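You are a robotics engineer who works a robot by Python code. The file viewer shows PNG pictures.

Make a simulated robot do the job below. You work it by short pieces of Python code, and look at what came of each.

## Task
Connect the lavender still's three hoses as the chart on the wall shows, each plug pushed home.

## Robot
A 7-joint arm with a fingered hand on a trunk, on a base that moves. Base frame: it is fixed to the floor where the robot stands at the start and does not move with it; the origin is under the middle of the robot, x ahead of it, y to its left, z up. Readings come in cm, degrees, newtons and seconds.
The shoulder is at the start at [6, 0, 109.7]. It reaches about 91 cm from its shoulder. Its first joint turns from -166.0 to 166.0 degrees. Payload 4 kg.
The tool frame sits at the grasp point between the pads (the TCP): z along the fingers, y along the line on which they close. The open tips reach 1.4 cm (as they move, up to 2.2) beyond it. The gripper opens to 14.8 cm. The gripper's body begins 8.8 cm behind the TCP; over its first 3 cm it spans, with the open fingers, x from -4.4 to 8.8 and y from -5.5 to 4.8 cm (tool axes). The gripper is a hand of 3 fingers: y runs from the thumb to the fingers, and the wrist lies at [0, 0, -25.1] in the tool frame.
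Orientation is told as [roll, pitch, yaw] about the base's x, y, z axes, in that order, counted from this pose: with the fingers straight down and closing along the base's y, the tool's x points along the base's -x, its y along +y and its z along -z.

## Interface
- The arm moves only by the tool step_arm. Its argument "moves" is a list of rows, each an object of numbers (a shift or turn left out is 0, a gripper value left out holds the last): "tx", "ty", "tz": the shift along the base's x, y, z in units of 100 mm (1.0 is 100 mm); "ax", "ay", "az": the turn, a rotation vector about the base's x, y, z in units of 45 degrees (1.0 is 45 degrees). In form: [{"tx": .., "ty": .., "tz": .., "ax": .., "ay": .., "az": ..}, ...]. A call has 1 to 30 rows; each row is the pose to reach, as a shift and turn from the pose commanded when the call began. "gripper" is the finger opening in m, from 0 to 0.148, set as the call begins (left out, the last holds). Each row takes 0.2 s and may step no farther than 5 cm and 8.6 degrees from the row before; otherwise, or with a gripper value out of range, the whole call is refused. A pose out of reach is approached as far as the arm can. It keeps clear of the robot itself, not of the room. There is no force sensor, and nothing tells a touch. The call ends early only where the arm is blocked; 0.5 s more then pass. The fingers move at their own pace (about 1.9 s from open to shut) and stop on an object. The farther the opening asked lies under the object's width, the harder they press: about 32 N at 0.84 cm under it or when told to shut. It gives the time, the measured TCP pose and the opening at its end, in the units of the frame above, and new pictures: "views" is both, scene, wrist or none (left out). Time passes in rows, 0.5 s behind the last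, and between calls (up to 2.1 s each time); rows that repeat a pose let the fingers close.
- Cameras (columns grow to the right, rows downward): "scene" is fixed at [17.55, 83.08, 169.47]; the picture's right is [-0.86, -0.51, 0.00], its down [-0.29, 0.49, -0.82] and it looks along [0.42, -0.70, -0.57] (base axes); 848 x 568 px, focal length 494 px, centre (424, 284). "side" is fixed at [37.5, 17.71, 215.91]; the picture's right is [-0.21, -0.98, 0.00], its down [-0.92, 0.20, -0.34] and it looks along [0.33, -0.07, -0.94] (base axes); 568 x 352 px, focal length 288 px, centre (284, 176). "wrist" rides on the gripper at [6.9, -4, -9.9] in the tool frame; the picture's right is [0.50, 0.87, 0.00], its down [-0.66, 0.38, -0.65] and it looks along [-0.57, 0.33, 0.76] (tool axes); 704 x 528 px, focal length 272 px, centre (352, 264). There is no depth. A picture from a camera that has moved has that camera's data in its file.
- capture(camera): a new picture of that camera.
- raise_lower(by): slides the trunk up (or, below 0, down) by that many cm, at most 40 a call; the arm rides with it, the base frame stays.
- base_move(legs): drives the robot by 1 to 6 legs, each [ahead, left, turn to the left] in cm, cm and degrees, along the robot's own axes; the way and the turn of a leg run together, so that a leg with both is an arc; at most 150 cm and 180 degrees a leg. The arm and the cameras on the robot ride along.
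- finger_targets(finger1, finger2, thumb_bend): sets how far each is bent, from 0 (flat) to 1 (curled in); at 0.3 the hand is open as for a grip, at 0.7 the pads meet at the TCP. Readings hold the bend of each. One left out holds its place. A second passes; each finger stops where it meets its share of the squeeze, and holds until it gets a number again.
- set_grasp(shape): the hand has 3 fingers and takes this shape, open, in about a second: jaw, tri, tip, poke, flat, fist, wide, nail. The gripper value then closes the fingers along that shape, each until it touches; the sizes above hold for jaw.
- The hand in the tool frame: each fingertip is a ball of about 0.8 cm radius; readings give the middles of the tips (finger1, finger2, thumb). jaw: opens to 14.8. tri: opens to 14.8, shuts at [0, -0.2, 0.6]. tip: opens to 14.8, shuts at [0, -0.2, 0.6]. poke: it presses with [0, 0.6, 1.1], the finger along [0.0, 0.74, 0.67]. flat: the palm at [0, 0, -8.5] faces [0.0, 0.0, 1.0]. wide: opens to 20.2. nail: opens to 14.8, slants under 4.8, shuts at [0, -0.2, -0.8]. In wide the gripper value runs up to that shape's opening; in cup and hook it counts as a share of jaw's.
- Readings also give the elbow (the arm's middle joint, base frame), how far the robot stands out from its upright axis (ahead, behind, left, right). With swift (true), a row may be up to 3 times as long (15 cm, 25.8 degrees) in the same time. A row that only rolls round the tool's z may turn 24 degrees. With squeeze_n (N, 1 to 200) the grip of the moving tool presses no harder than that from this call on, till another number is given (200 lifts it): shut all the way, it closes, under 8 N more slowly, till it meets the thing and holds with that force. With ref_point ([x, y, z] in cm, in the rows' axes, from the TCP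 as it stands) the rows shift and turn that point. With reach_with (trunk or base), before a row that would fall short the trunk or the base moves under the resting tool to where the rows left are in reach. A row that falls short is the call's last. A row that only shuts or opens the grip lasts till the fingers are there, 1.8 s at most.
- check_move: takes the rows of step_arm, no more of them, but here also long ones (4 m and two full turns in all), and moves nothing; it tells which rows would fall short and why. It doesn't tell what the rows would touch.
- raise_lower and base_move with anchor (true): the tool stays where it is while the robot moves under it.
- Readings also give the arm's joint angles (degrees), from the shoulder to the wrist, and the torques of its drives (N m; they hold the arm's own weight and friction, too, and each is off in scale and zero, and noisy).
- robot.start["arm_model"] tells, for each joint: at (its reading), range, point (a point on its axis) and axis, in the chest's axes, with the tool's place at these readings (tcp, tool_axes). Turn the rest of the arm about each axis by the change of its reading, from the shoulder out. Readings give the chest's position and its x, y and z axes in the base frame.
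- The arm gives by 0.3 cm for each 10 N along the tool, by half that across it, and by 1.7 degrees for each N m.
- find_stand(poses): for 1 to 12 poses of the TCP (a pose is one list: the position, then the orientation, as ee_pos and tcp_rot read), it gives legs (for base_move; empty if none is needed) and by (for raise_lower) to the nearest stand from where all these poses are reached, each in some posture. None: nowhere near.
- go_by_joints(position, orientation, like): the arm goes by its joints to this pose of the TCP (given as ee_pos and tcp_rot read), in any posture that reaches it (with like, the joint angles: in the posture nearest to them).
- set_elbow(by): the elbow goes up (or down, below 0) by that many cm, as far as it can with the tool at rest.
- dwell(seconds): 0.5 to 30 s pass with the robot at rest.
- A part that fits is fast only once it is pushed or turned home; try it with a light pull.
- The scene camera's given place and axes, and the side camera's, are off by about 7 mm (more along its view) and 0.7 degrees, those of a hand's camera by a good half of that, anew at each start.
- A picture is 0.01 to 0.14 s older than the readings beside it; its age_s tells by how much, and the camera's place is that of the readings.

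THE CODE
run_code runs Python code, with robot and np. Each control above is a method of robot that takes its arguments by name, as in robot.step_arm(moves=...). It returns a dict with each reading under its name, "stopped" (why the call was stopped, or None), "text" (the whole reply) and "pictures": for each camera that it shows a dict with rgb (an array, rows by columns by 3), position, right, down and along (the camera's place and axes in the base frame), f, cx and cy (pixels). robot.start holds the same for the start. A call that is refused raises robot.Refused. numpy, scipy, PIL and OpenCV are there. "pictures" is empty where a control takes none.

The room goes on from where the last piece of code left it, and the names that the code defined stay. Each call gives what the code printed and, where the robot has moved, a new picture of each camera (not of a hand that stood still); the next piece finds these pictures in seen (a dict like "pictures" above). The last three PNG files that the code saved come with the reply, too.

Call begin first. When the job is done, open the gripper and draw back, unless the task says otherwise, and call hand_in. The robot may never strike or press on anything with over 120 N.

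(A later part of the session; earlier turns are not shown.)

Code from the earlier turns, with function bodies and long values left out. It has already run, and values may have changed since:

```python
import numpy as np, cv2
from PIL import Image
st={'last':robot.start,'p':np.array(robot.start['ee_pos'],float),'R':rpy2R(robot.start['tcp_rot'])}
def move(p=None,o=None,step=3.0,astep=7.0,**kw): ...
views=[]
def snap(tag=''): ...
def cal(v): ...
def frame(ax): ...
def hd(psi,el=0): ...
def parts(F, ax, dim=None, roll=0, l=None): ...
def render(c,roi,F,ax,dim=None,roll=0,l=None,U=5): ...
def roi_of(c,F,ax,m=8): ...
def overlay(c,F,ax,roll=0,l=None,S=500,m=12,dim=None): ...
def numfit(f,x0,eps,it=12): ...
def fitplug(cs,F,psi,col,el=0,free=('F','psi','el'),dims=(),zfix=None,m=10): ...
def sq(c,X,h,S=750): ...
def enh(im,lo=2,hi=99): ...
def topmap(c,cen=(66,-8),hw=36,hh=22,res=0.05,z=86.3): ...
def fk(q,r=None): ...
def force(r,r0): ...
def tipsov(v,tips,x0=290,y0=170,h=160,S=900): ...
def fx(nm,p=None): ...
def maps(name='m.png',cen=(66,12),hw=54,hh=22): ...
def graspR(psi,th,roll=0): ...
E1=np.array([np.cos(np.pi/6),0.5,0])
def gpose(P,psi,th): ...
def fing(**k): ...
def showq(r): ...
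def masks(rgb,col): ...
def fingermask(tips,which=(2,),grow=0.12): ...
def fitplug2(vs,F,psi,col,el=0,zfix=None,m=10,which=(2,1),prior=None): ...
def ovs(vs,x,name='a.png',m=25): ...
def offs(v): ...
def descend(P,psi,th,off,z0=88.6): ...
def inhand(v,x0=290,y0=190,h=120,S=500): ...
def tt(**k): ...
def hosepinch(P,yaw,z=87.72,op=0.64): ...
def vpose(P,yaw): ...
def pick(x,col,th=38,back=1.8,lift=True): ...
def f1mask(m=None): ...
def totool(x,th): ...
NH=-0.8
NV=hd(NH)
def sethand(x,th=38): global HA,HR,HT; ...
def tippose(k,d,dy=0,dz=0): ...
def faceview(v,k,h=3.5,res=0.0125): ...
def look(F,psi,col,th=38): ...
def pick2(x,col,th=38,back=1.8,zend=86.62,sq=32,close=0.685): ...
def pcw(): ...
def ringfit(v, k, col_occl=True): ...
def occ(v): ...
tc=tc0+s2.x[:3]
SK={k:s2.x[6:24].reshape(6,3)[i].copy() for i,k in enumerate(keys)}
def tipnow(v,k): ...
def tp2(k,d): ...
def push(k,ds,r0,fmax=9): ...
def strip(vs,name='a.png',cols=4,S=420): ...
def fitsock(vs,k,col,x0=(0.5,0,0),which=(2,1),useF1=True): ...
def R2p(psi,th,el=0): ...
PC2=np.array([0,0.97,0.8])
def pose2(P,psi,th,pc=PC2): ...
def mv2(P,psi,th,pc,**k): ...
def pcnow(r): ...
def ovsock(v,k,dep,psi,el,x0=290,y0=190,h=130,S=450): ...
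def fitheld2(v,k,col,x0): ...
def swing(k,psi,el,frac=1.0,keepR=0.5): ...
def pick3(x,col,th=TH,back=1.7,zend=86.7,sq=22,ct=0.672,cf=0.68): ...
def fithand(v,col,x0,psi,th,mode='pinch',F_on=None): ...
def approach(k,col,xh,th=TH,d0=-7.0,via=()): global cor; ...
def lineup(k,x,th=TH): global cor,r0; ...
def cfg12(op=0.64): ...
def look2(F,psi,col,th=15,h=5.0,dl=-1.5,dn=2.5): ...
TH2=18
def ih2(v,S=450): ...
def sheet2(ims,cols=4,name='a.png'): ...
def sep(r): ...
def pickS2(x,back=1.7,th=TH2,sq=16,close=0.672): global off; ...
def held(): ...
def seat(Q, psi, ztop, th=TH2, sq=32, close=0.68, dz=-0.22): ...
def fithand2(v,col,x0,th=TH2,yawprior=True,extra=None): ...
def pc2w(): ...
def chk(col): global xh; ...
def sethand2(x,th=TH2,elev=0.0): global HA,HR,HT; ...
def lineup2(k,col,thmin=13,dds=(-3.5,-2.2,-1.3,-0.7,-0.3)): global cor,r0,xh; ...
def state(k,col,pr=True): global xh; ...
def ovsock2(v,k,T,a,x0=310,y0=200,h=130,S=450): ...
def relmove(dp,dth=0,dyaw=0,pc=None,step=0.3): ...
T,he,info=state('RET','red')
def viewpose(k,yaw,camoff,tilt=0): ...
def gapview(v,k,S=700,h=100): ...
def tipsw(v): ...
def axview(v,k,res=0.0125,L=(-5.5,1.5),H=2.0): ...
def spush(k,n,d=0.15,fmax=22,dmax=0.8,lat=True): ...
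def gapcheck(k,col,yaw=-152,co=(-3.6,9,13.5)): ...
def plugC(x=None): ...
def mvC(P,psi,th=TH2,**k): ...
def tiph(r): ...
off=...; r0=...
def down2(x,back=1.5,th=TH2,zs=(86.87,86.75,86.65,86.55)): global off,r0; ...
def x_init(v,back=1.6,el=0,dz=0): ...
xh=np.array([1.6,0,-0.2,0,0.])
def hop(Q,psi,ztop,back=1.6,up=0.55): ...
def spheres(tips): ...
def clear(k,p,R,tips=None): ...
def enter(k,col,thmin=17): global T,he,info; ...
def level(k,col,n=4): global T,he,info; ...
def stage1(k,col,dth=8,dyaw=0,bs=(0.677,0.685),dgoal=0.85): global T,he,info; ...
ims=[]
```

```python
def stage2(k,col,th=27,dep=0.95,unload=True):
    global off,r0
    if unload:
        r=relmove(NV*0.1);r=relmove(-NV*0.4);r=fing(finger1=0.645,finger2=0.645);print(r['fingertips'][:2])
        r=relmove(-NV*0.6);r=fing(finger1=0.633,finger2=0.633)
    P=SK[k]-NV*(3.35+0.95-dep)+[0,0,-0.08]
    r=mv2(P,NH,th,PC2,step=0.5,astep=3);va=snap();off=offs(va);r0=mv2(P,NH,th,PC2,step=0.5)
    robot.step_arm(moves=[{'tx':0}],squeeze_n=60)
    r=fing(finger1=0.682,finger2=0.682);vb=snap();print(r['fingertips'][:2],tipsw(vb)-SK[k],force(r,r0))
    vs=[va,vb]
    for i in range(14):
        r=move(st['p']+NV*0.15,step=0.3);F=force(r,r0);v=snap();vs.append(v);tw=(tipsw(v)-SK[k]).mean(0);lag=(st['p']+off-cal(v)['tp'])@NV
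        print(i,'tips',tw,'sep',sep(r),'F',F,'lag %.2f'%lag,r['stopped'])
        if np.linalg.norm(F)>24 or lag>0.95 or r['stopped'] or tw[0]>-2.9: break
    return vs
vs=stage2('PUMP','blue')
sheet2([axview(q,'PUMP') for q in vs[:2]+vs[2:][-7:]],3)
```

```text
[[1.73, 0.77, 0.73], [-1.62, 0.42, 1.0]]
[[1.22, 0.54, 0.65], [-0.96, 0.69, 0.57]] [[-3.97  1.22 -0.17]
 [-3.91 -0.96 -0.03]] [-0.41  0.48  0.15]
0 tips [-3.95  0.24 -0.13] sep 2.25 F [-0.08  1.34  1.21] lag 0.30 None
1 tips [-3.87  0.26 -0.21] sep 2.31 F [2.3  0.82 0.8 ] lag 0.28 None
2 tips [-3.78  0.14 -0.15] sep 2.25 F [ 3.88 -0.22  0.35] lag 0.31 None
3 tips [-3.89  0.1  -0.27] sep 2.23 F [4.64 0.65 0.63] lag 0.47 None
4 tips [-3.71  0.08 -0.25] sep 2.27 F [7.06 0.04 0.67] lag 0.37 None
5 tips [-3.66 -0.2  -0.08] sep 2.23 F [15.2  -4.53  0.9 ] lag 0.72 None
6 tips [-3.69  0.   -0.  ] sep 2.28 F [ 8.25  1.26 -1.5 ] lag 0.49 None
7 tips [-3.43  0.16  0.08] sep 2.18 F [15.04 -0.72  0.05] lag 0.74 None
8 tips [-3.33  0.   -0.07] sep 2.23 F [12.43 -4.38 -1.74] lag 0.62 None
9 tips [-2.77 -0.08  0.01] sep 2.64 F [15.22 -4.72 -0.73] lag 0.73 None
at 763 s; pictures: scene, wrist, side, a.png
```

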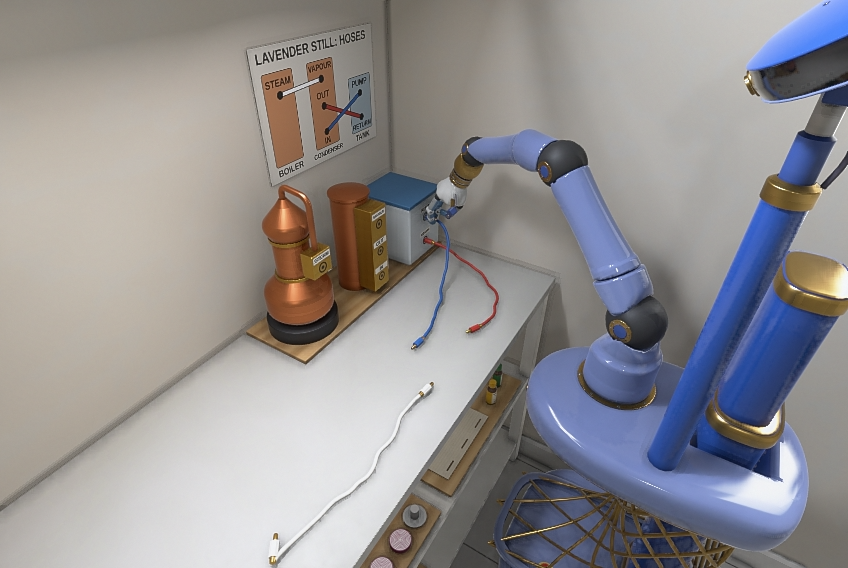

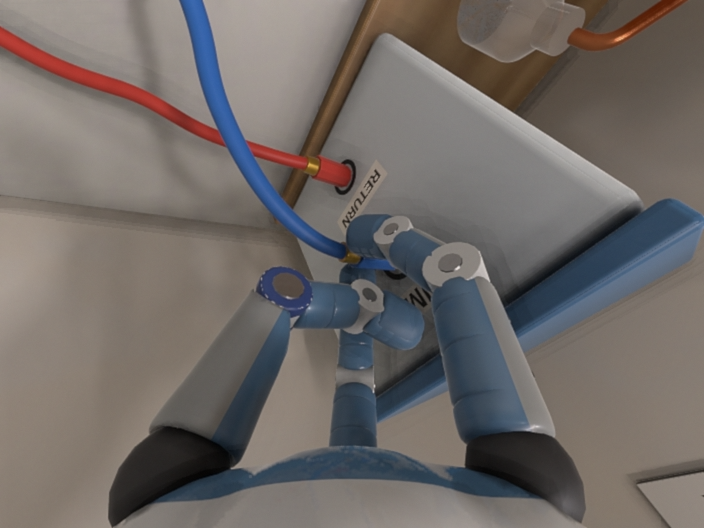

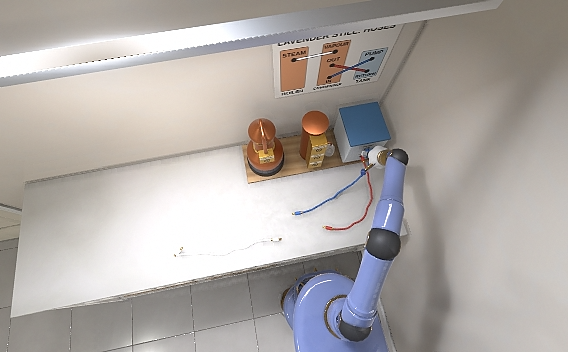

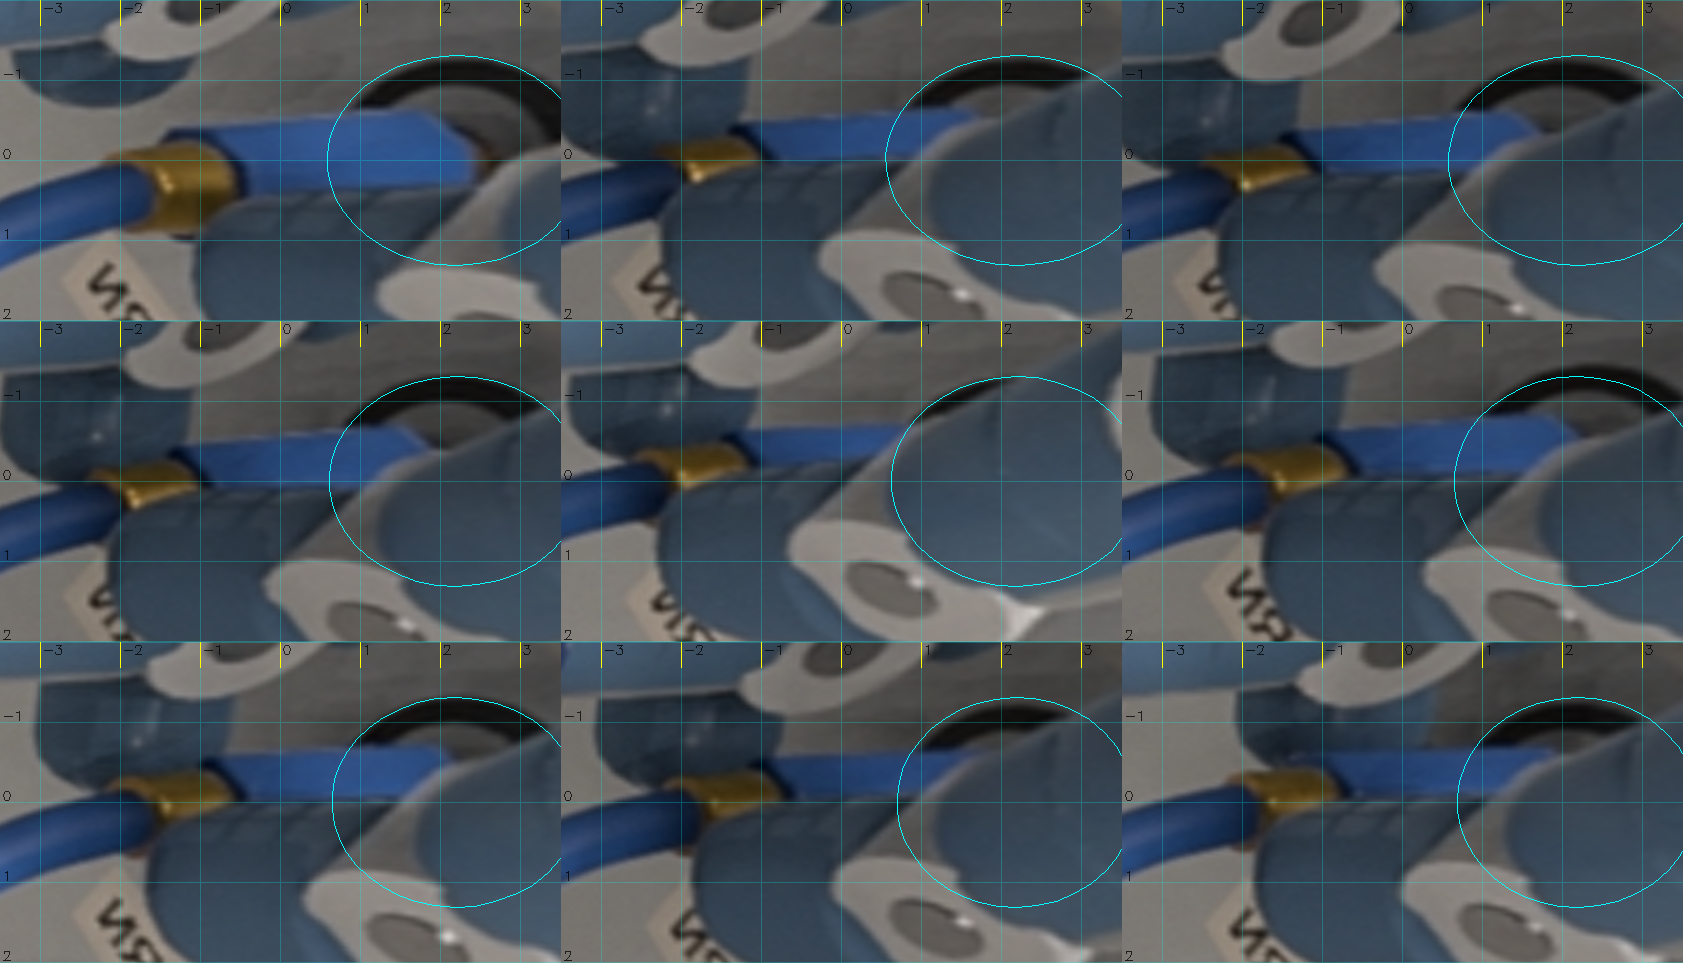

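```python
def stage2(k,col,th=33,dep=0.9,b=0.692,sq=150,fmax=26):
    global off,r0
    P=SK[k]-NV*(3.35+0.95-dep)+[0,0,-0.05]
    r=mv2(P,NH,th,PC2,step=0.5,astep=3);va=snap();off=offs(va);r0=mv2(P,NH,th,PC2,step=0.5)
    robot.step_arm(moves=[{'tx':0}],squeeze_n=sq)
    r=fing(finger1=0.668,finger2=0.668);r=move(st['p']+NV*0.3,step=0.3);print(r['fingertips'][:2],force(r,r0))
    r=fing(finger1=b,finger2=b);vb=snap();print(r['fingertips'][:2],tipsw(vb)-SK[k],force(r,r0))
    vs=[va,vb]
    for i in range(14):
        r=move(st['p']+NV*0.15,step=0.3);F=force(r,r0);v=snap();vs.append(v);tw=(tipsw(v)-SK[k]);lag=(st['p']+off-cal(v)['tp'])@NV
        print(i,'tips',tw[:,0],tw.mean(0)[1:],'sep',sep(r),'F',F,'lag %.2f'%lag,r['stopped'])
        if np.linalg.norm(F)>fmax or lag>1.1 or r['stopped'] or tw[:,0].max()>-2.75 or tw[:,0].mean()>-2.95: break
    return vs
r=move(st['p']-NV*0.55,step=0.3);r=fing(finger1=0.633,finger2=0.633);print(r['fingertips'][:2]);v=snap()
vs=stage2('PUMP','blue')
sheet2([axview(q,'PUMP') for q in vs[:2]+vs[2:][-7:]],3)
```

```text
[[1.91, 1.08, 0.46], [-1.95, 1.03, 0.59]]
[[1.4, 0.67, 0.63], [-1.4, 0.82, 0.58]] [ 0.34 -0.12  0.32]
[[1.16, 0.44, 0.82], [-1.0, 0.42, 0.83]] [[-3.41  1.2  -0.11]
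 [-3.46 -0.96 -0.14]] [ 0.42 -0.47 -4.56]
0 tips [-3.38 -3.57] [ 0.12 -0.26] sep 2.14 F [ 1.15  0.65 -3.87] lag -0.09 None
1 tips [-3.36 -3.55] [ 0.14 -0.23] sep 2.14 F [ 3.14 -0.17 -3.53] lag 0.03 None
2 tips [-3.32 -3.46] [-0.04  0.12] sep 2.24 F [ 9.57 -1.53  1.28] lag 0.26 None
3 tips [-3.37 -3.35] [-0.04  0.03] sep 2.27 F [16.37 -2.06  0.04] lag 0.54 None
4 tips [-3.43 -3.43] [ 0.06 -0.14] sep 2.13 F [ 7.43 -1.68 -6.04] lag 0.14 None
5 tips [-3.33 -3.24] [-0.08 -0.2 ] sep 2.28 F [13.3  -1.64 -1.24] lag 0.35 None
6 tips [-2.99 -3.12] [-0.06 -0.15] sep 2.45 F [18.14 -2.45 -1.78] lag 0.50 None
7 tips [-2.8  -2.94] [ 0.04 -0.22] sep 2.45 F [16.67 -1.08 -2.18] lag 0.47 None
at 775 s; pictures: scene, wrist, side, a.png
```

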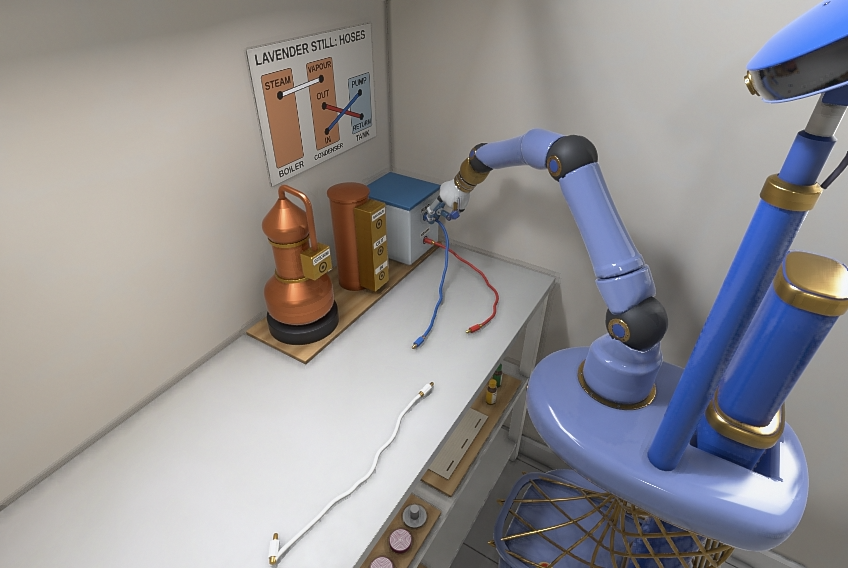

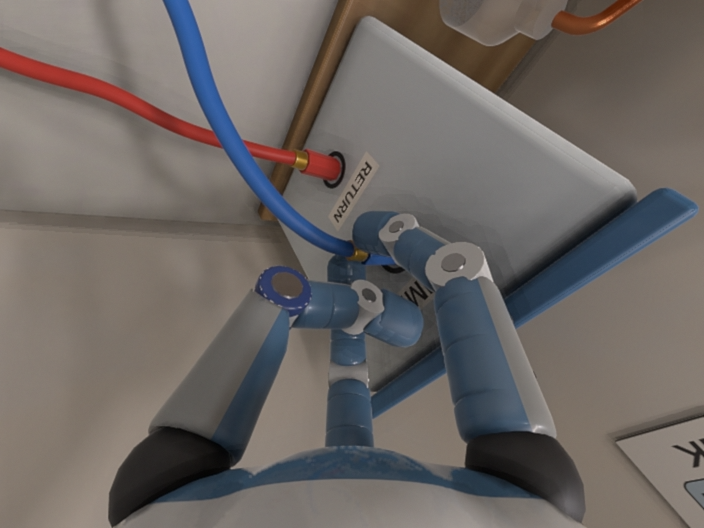

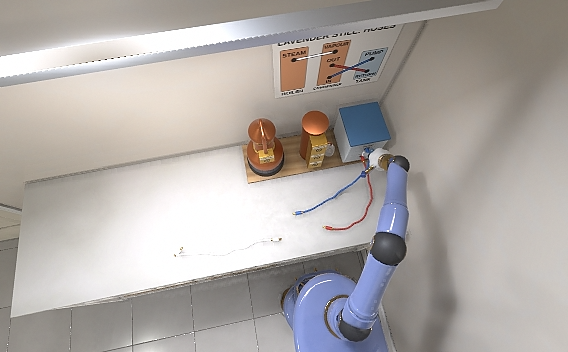

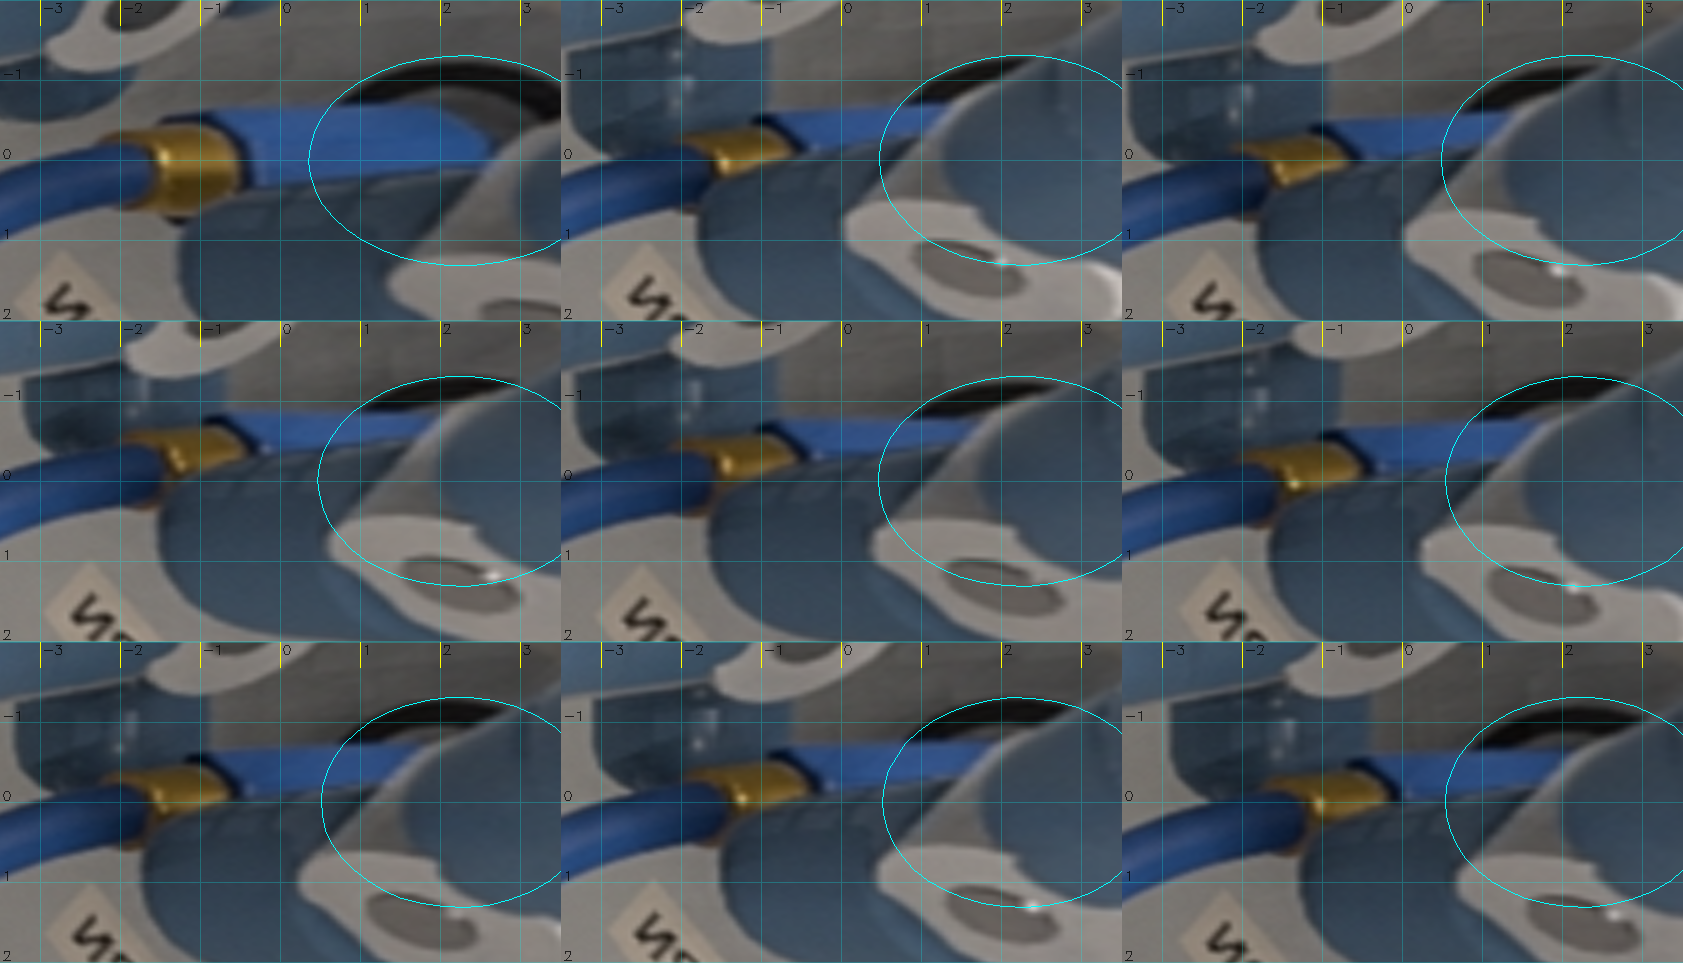

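```python
def finish(k,n=2):
    vs=[]
    for i in range(n):
        r=move(st['p']+NV*0.13,step=0.3);F=force(r,r0);v=snap();vs.append(v);tw=(tipsw(v)-SK[k]);lag=(st['p']+off-cal(v)['tp'])@NV
        print(i,'tips',tw[:,0],tw.mean(0)[1:],'sep',sep(r),'F',F,'lag %.2f'%lag,r['stopped'])
        if np.linalg.norm(F)>24 or tw[:,0].max()>-2.5: break
    r=move(st['p']-NV*0.4,step=0.3);print(force(r,r0))
    r=fing(finger1=0.633,finger2=0.633);vs.append(snap());return vs
vs=finish('PUMP')
r=move(st['p']-NV*1+[0,0,3],step=1.5);r=move(st['p']-NV*3+[0,0,1],step=2)
v2,im=gapcheck('PUMP','blue',yaw=-152,co=(-3.6,9,13.5))
x,e,sd=fitsock([v2],'PUMP','blue',(1.3,0,0),which=(0,1),useF1=False);print(x,e,sd)
sheet2([axview(q,'PUMP') for q in vs],3);Image.fromarray(im).save('b.png')
```

```text
0 tips [-2.76 -2.9 ] [ 0.05 -0.19] sep 2.45 F [19.76 -2.92 -1.45] lag 0.56 None
1 tips [-2.89 -2.85] [-0.01 -0.12] sep 2.41 F [20.73 -2.18 -1.03] lag 0.64 None
[15.7  -1.81 -1.73]
[ 1.42 -0.62  1.84  0.01  0.  ] 26.942124589179276 [0.02 1.13 1.58 0.02 0.02]
at 784 s; pictures: scene, wrist, side, a.png, b.png
```

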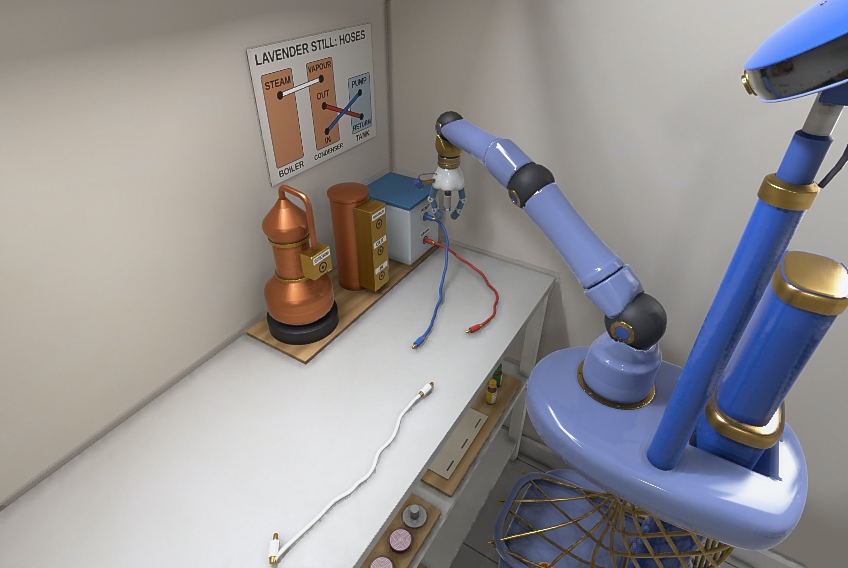

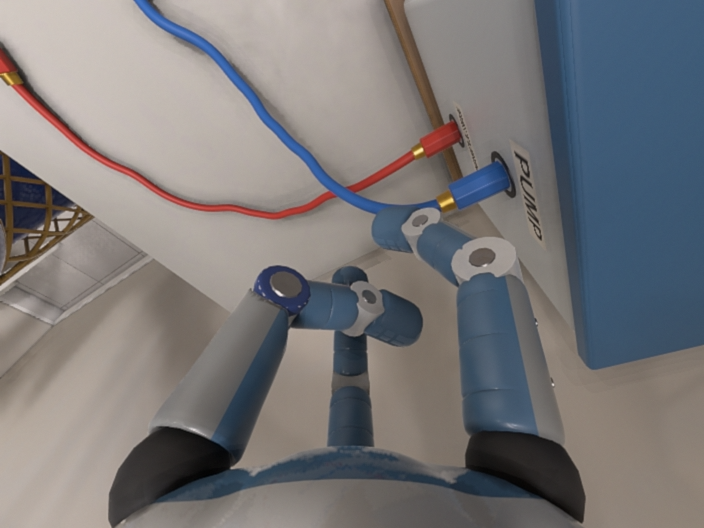

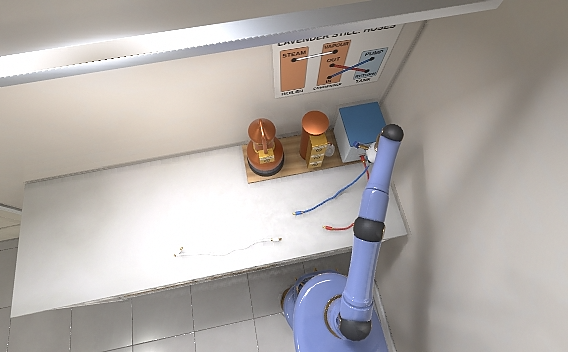

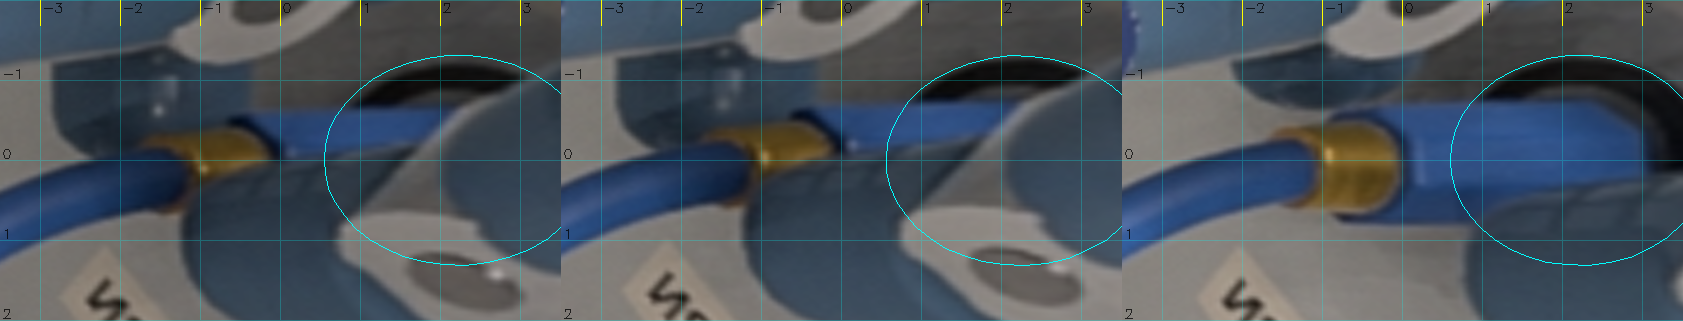

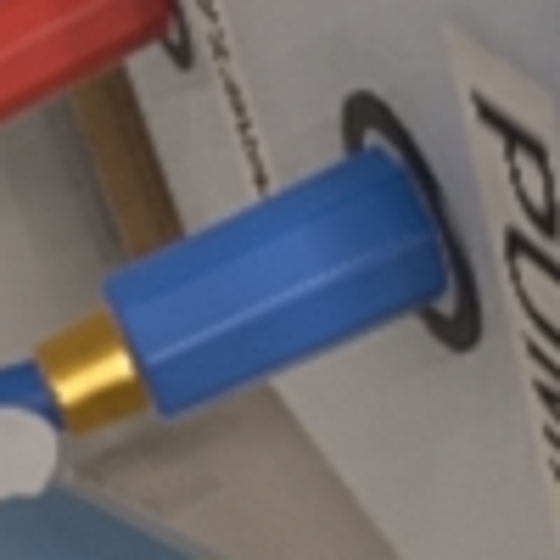

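```python
def pulltest(k,th=30,fmax=7):
    global off,r0
    P=SK[k]-NV*2.65+[0,0,-0.05]
    r=mv2(P-NV*1.5+[0,0,3],NH,th,PC2,step=2);r=mv2(P+[0,0,1.2],NH,th,PC2,step=1);off=offs(snap());r0=mv2(P,NH,th,PC2,step=0.5);vs=[snap()]
    robot.step_arm(moves=[{'tx':0}],squeeze_n=80)
    r=fing(finger1=0.688,finger2=0.688);print(r['fingertips'][:2],force(r,r0))
    for i in range(4):
        r=move(st['p']-NV*0.15,step=0.3);F=force(r,r0);v=snap();print(i,(tipsw(v)-SK[k])[:,0],F,'lag %.2f'%((st['p']+off-cal(v)['tp'])@NV))
        if F@NV<-fmax: break
    vs.append(v);r=fing(finger1=0.633,finger2=0.633);vs.append(snap());return vs
r=move(st['p']-NV*2+[0,0,1],step=2)
vs=pulltest('PUMP')
sheet2([axview(q,'PUMP') for q in vs],3)
```

```text
[[1.04, 0.49, 0.65], [-1.17, 0.65, 0.54]] [-0.37  0.01 -1.17]
0 [-2.99 -3.12] [-3.31  0.45 -0.76] lag -0.15
1 [-3.08 -3.11] [-4.99  0.77 -0.64] lag -0.09
2 [-3.18 -3.21] [-7.04  0.66 -0.66] lag -0.14
at 793 s; pictures: scene, wrist, side, a.png
```

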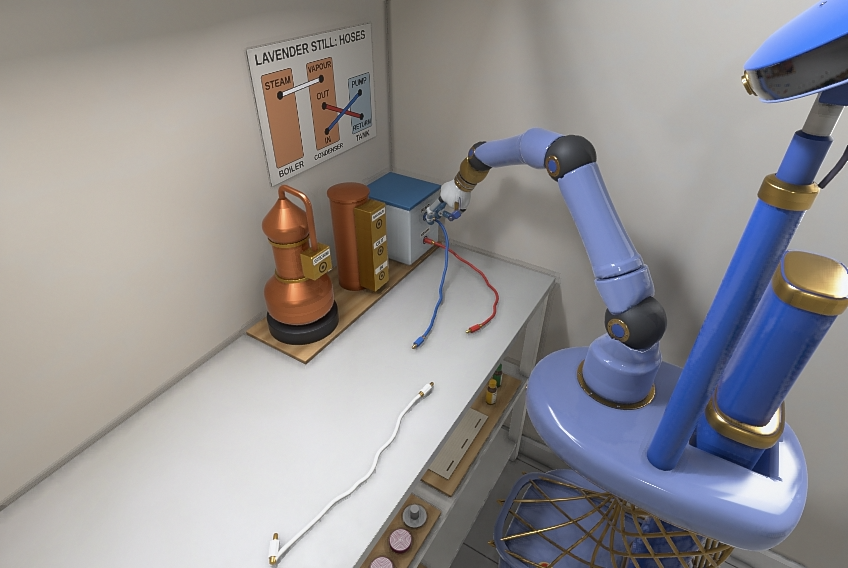

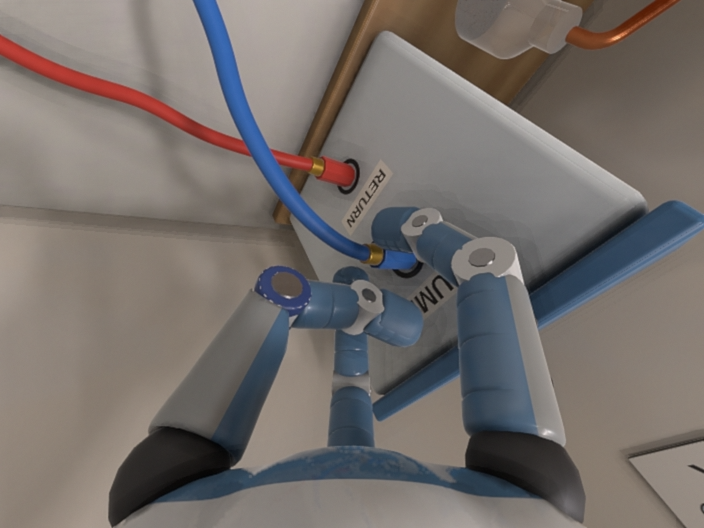

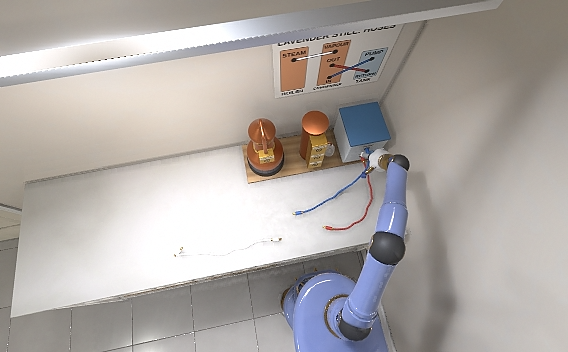

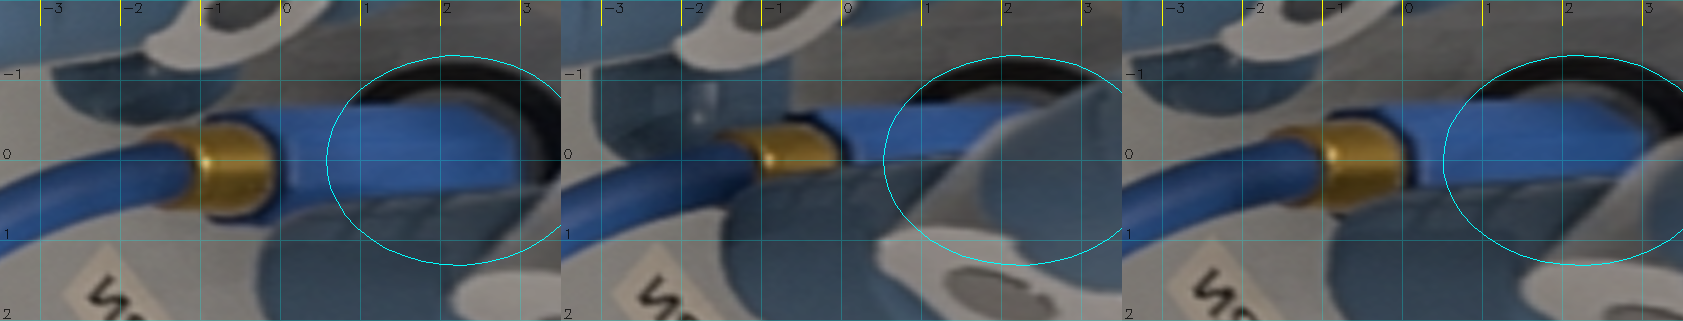

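```python
r=move(st['p']-NV*1+[0,0,3],step=1.5);r=move(st['p']-NV*5+[0,4,2],step=2)
r=move([64,-4,100],(0,0,-80),step=3);r=move([62,2,96],(0,0,-30),step=3);v=snap()
maps()
Image.fromarray(topmap(cal(v),(60,-2),14,10,0.025)).save('a.png')
```

```text
at 800 s; pictures: scene, wrist, side, m.png, a.png
```

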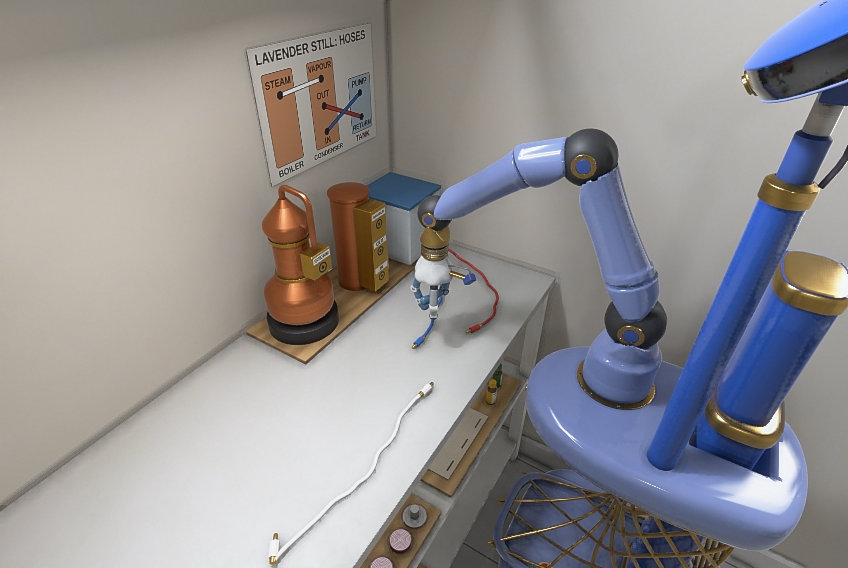

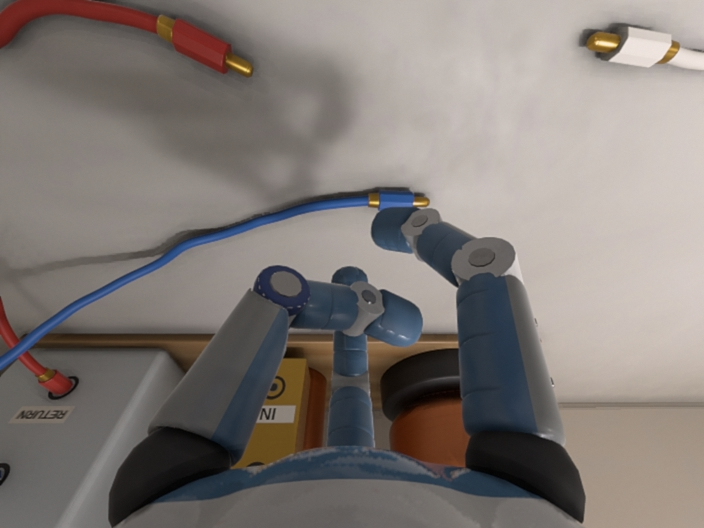

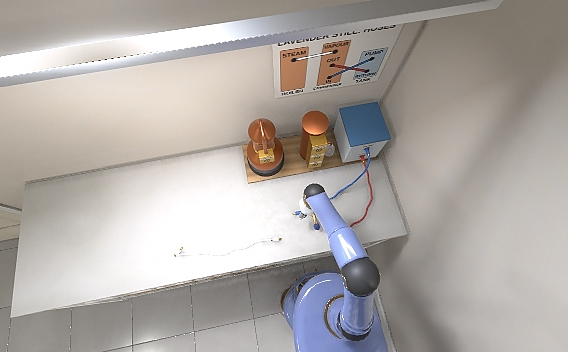

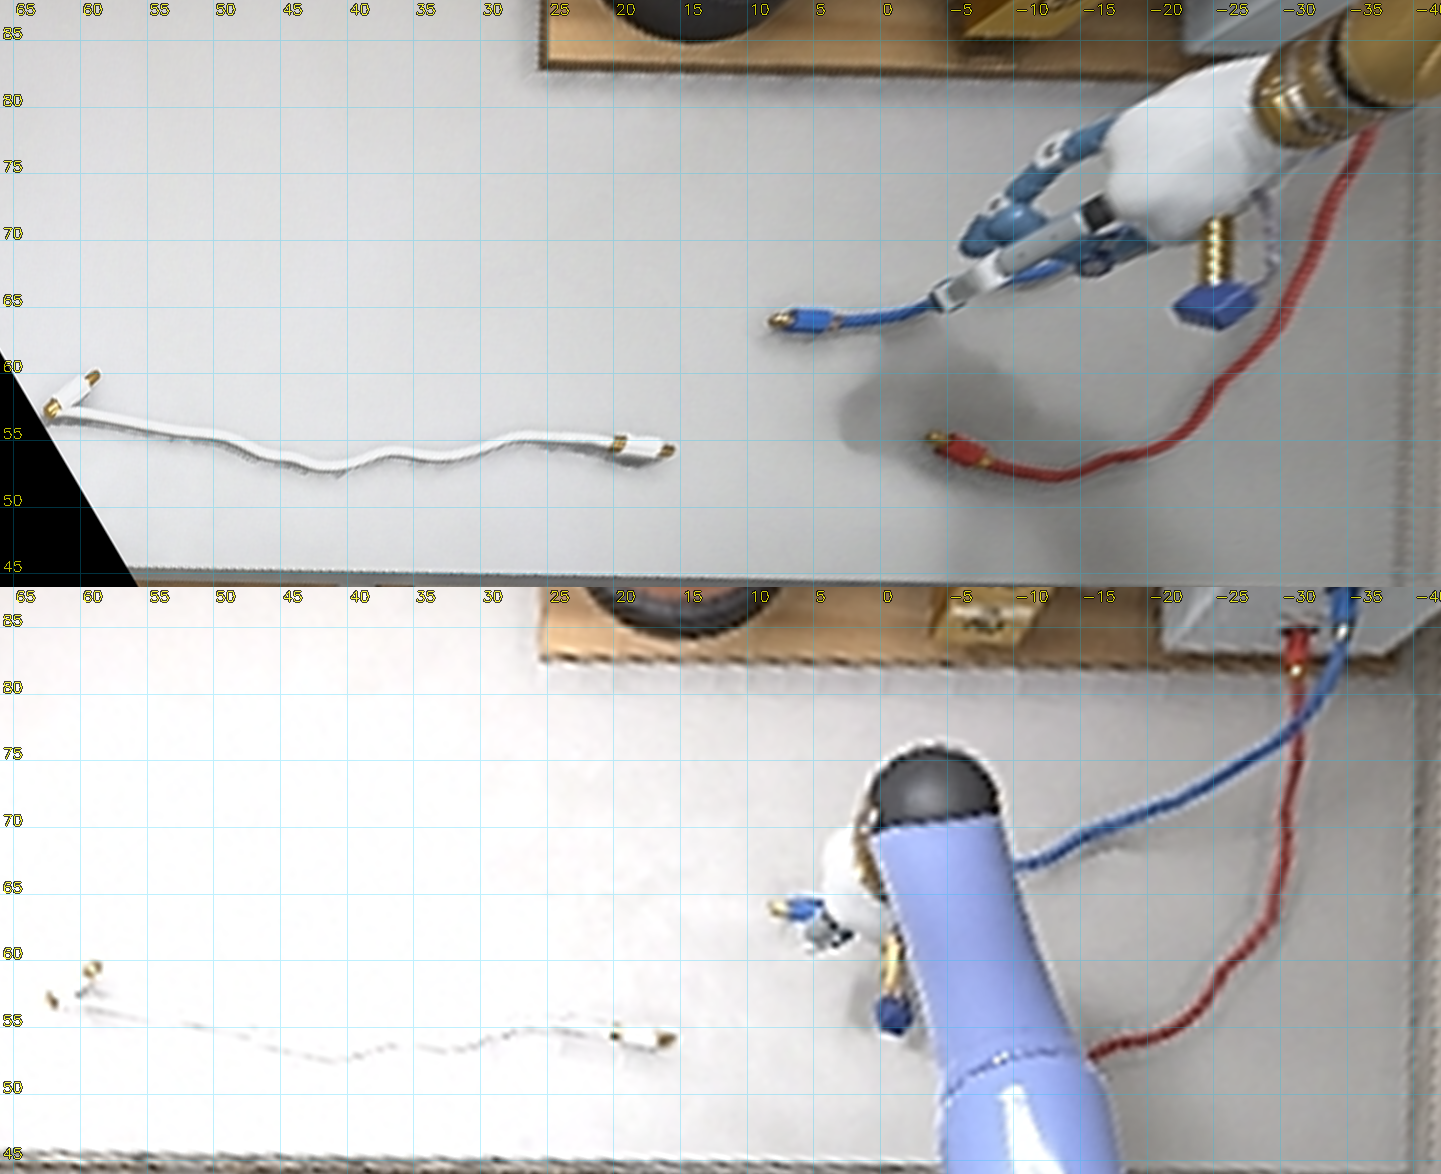

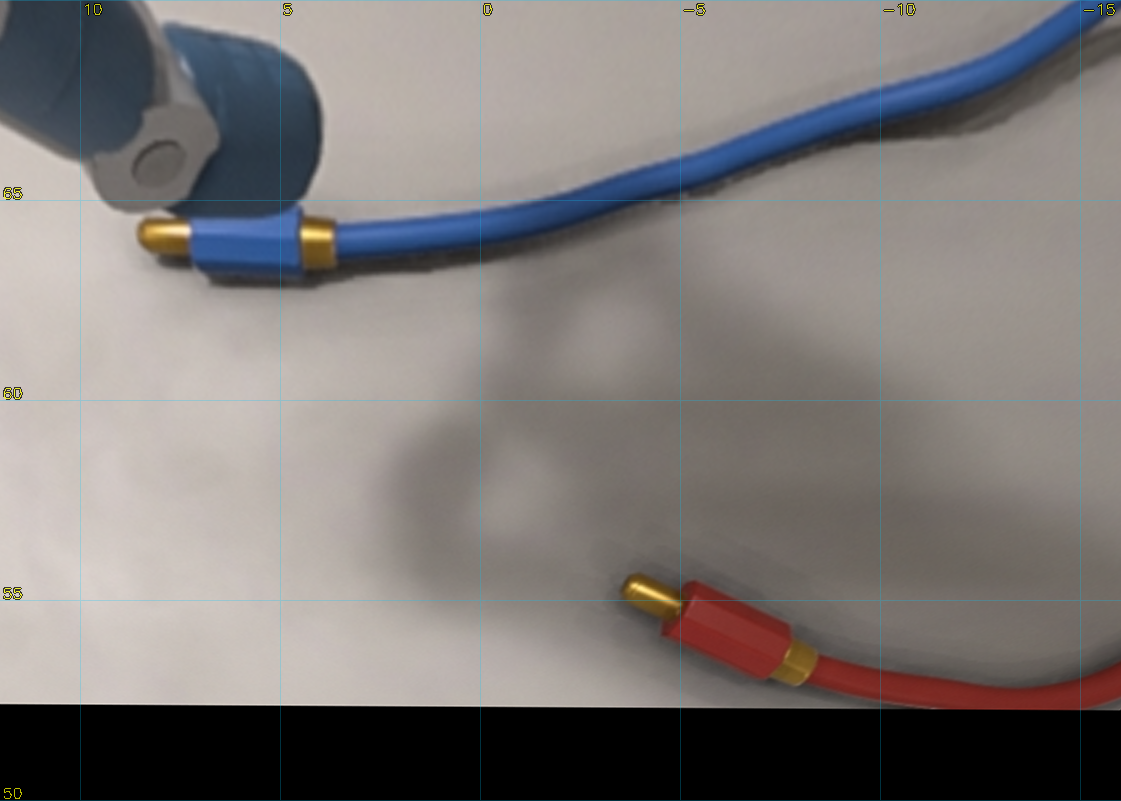

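```python
r=move([56,18,96],(0,0,0),step=3);v=snap()
Image.fromarray(topmap(cal(v),(56,20),10,8,0.02)).save('a.png')
r=move([57,25,95],(0,0,0),step=3);v=snap()
Image.fromarray(topmap(cal(v),(56,22),10,8,0.02)).save('b.png')
```

```text
at 803 s; pictures: scene, wrist, side, a.png, b.png
```

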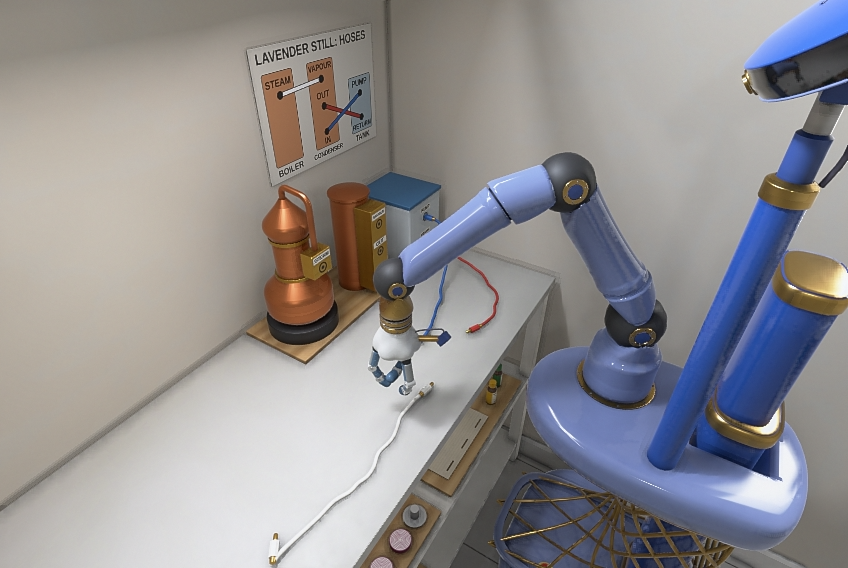

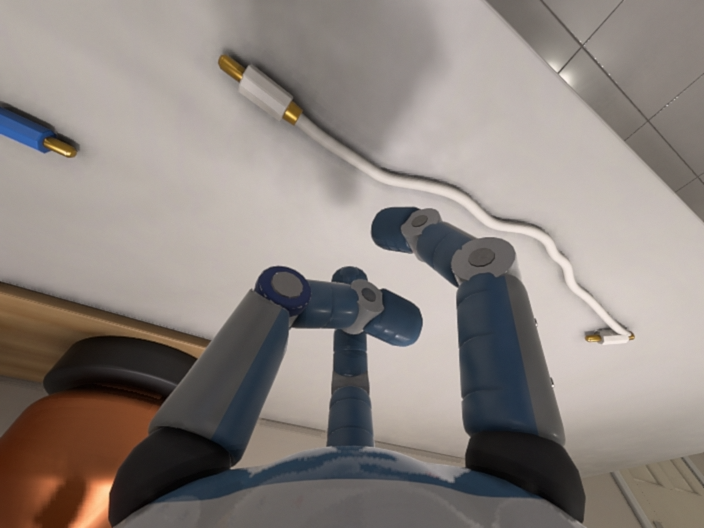

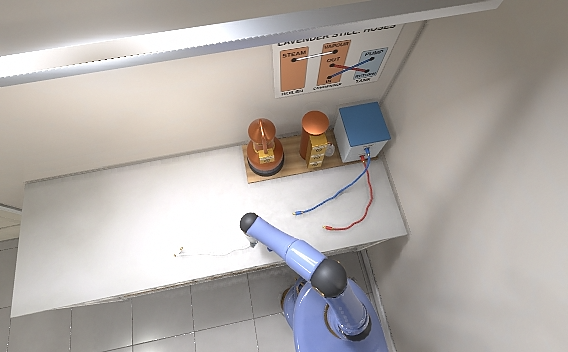

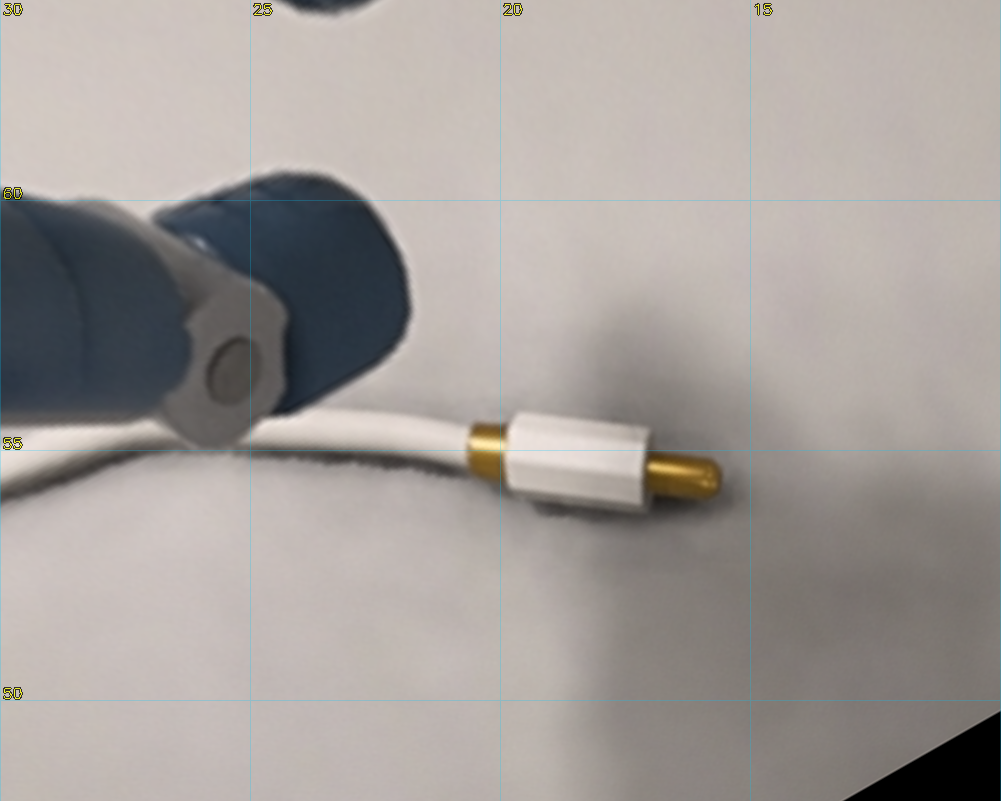

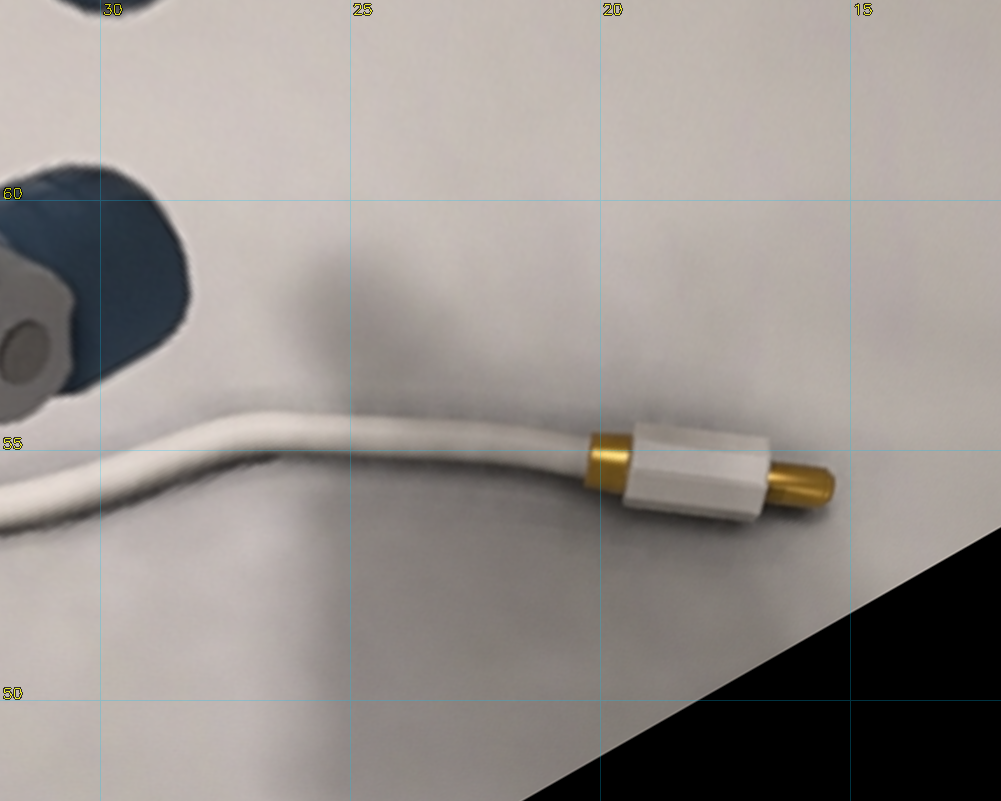

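```python
r=hosepinch((55.3,23.6),-4)
z0=st['p'][2];ims=[]
r=move(st['p']+[0,0,5.0],step=1.2);ims.append(sq(fx('scene'),st['p'],40,450))
r=move([60.4,5.5,z0+5],(0,0,0),step=1.5);ims.append(sq(fx('scene'),st['p'],40,450))
r=move([60.4,5.5,z0+3.6],step=1)
r=move([60.4,9.5,z0+0.9],step=0.7)
r=move([60.4,10.8,z0+0.15],step=0.6);print(r['fingertips'])
r=fing(finger1=0.635,finger2=0.635)
r=move(st['p']+[0,0,4],step=2)
r=move([66,10,95],(0,0,-10),step=2);v=snap()
ims.append(cv2.resize(topmap(cal(v),(62,6),8,8,0.02),(450,450)));sheet2(ims,3)
```

```text
[[1.01, 0.44, 0.69], [-0.8, 0.54, 0.71]] [ 0.01 -0.25 -0.52]
[[0.97, 0.41, 0.76], [-0.94, 0.35, 0.66], [0.02, 2.48, -3.66]]
at 821 s; pictures: scene, wrist, side, a.png
```

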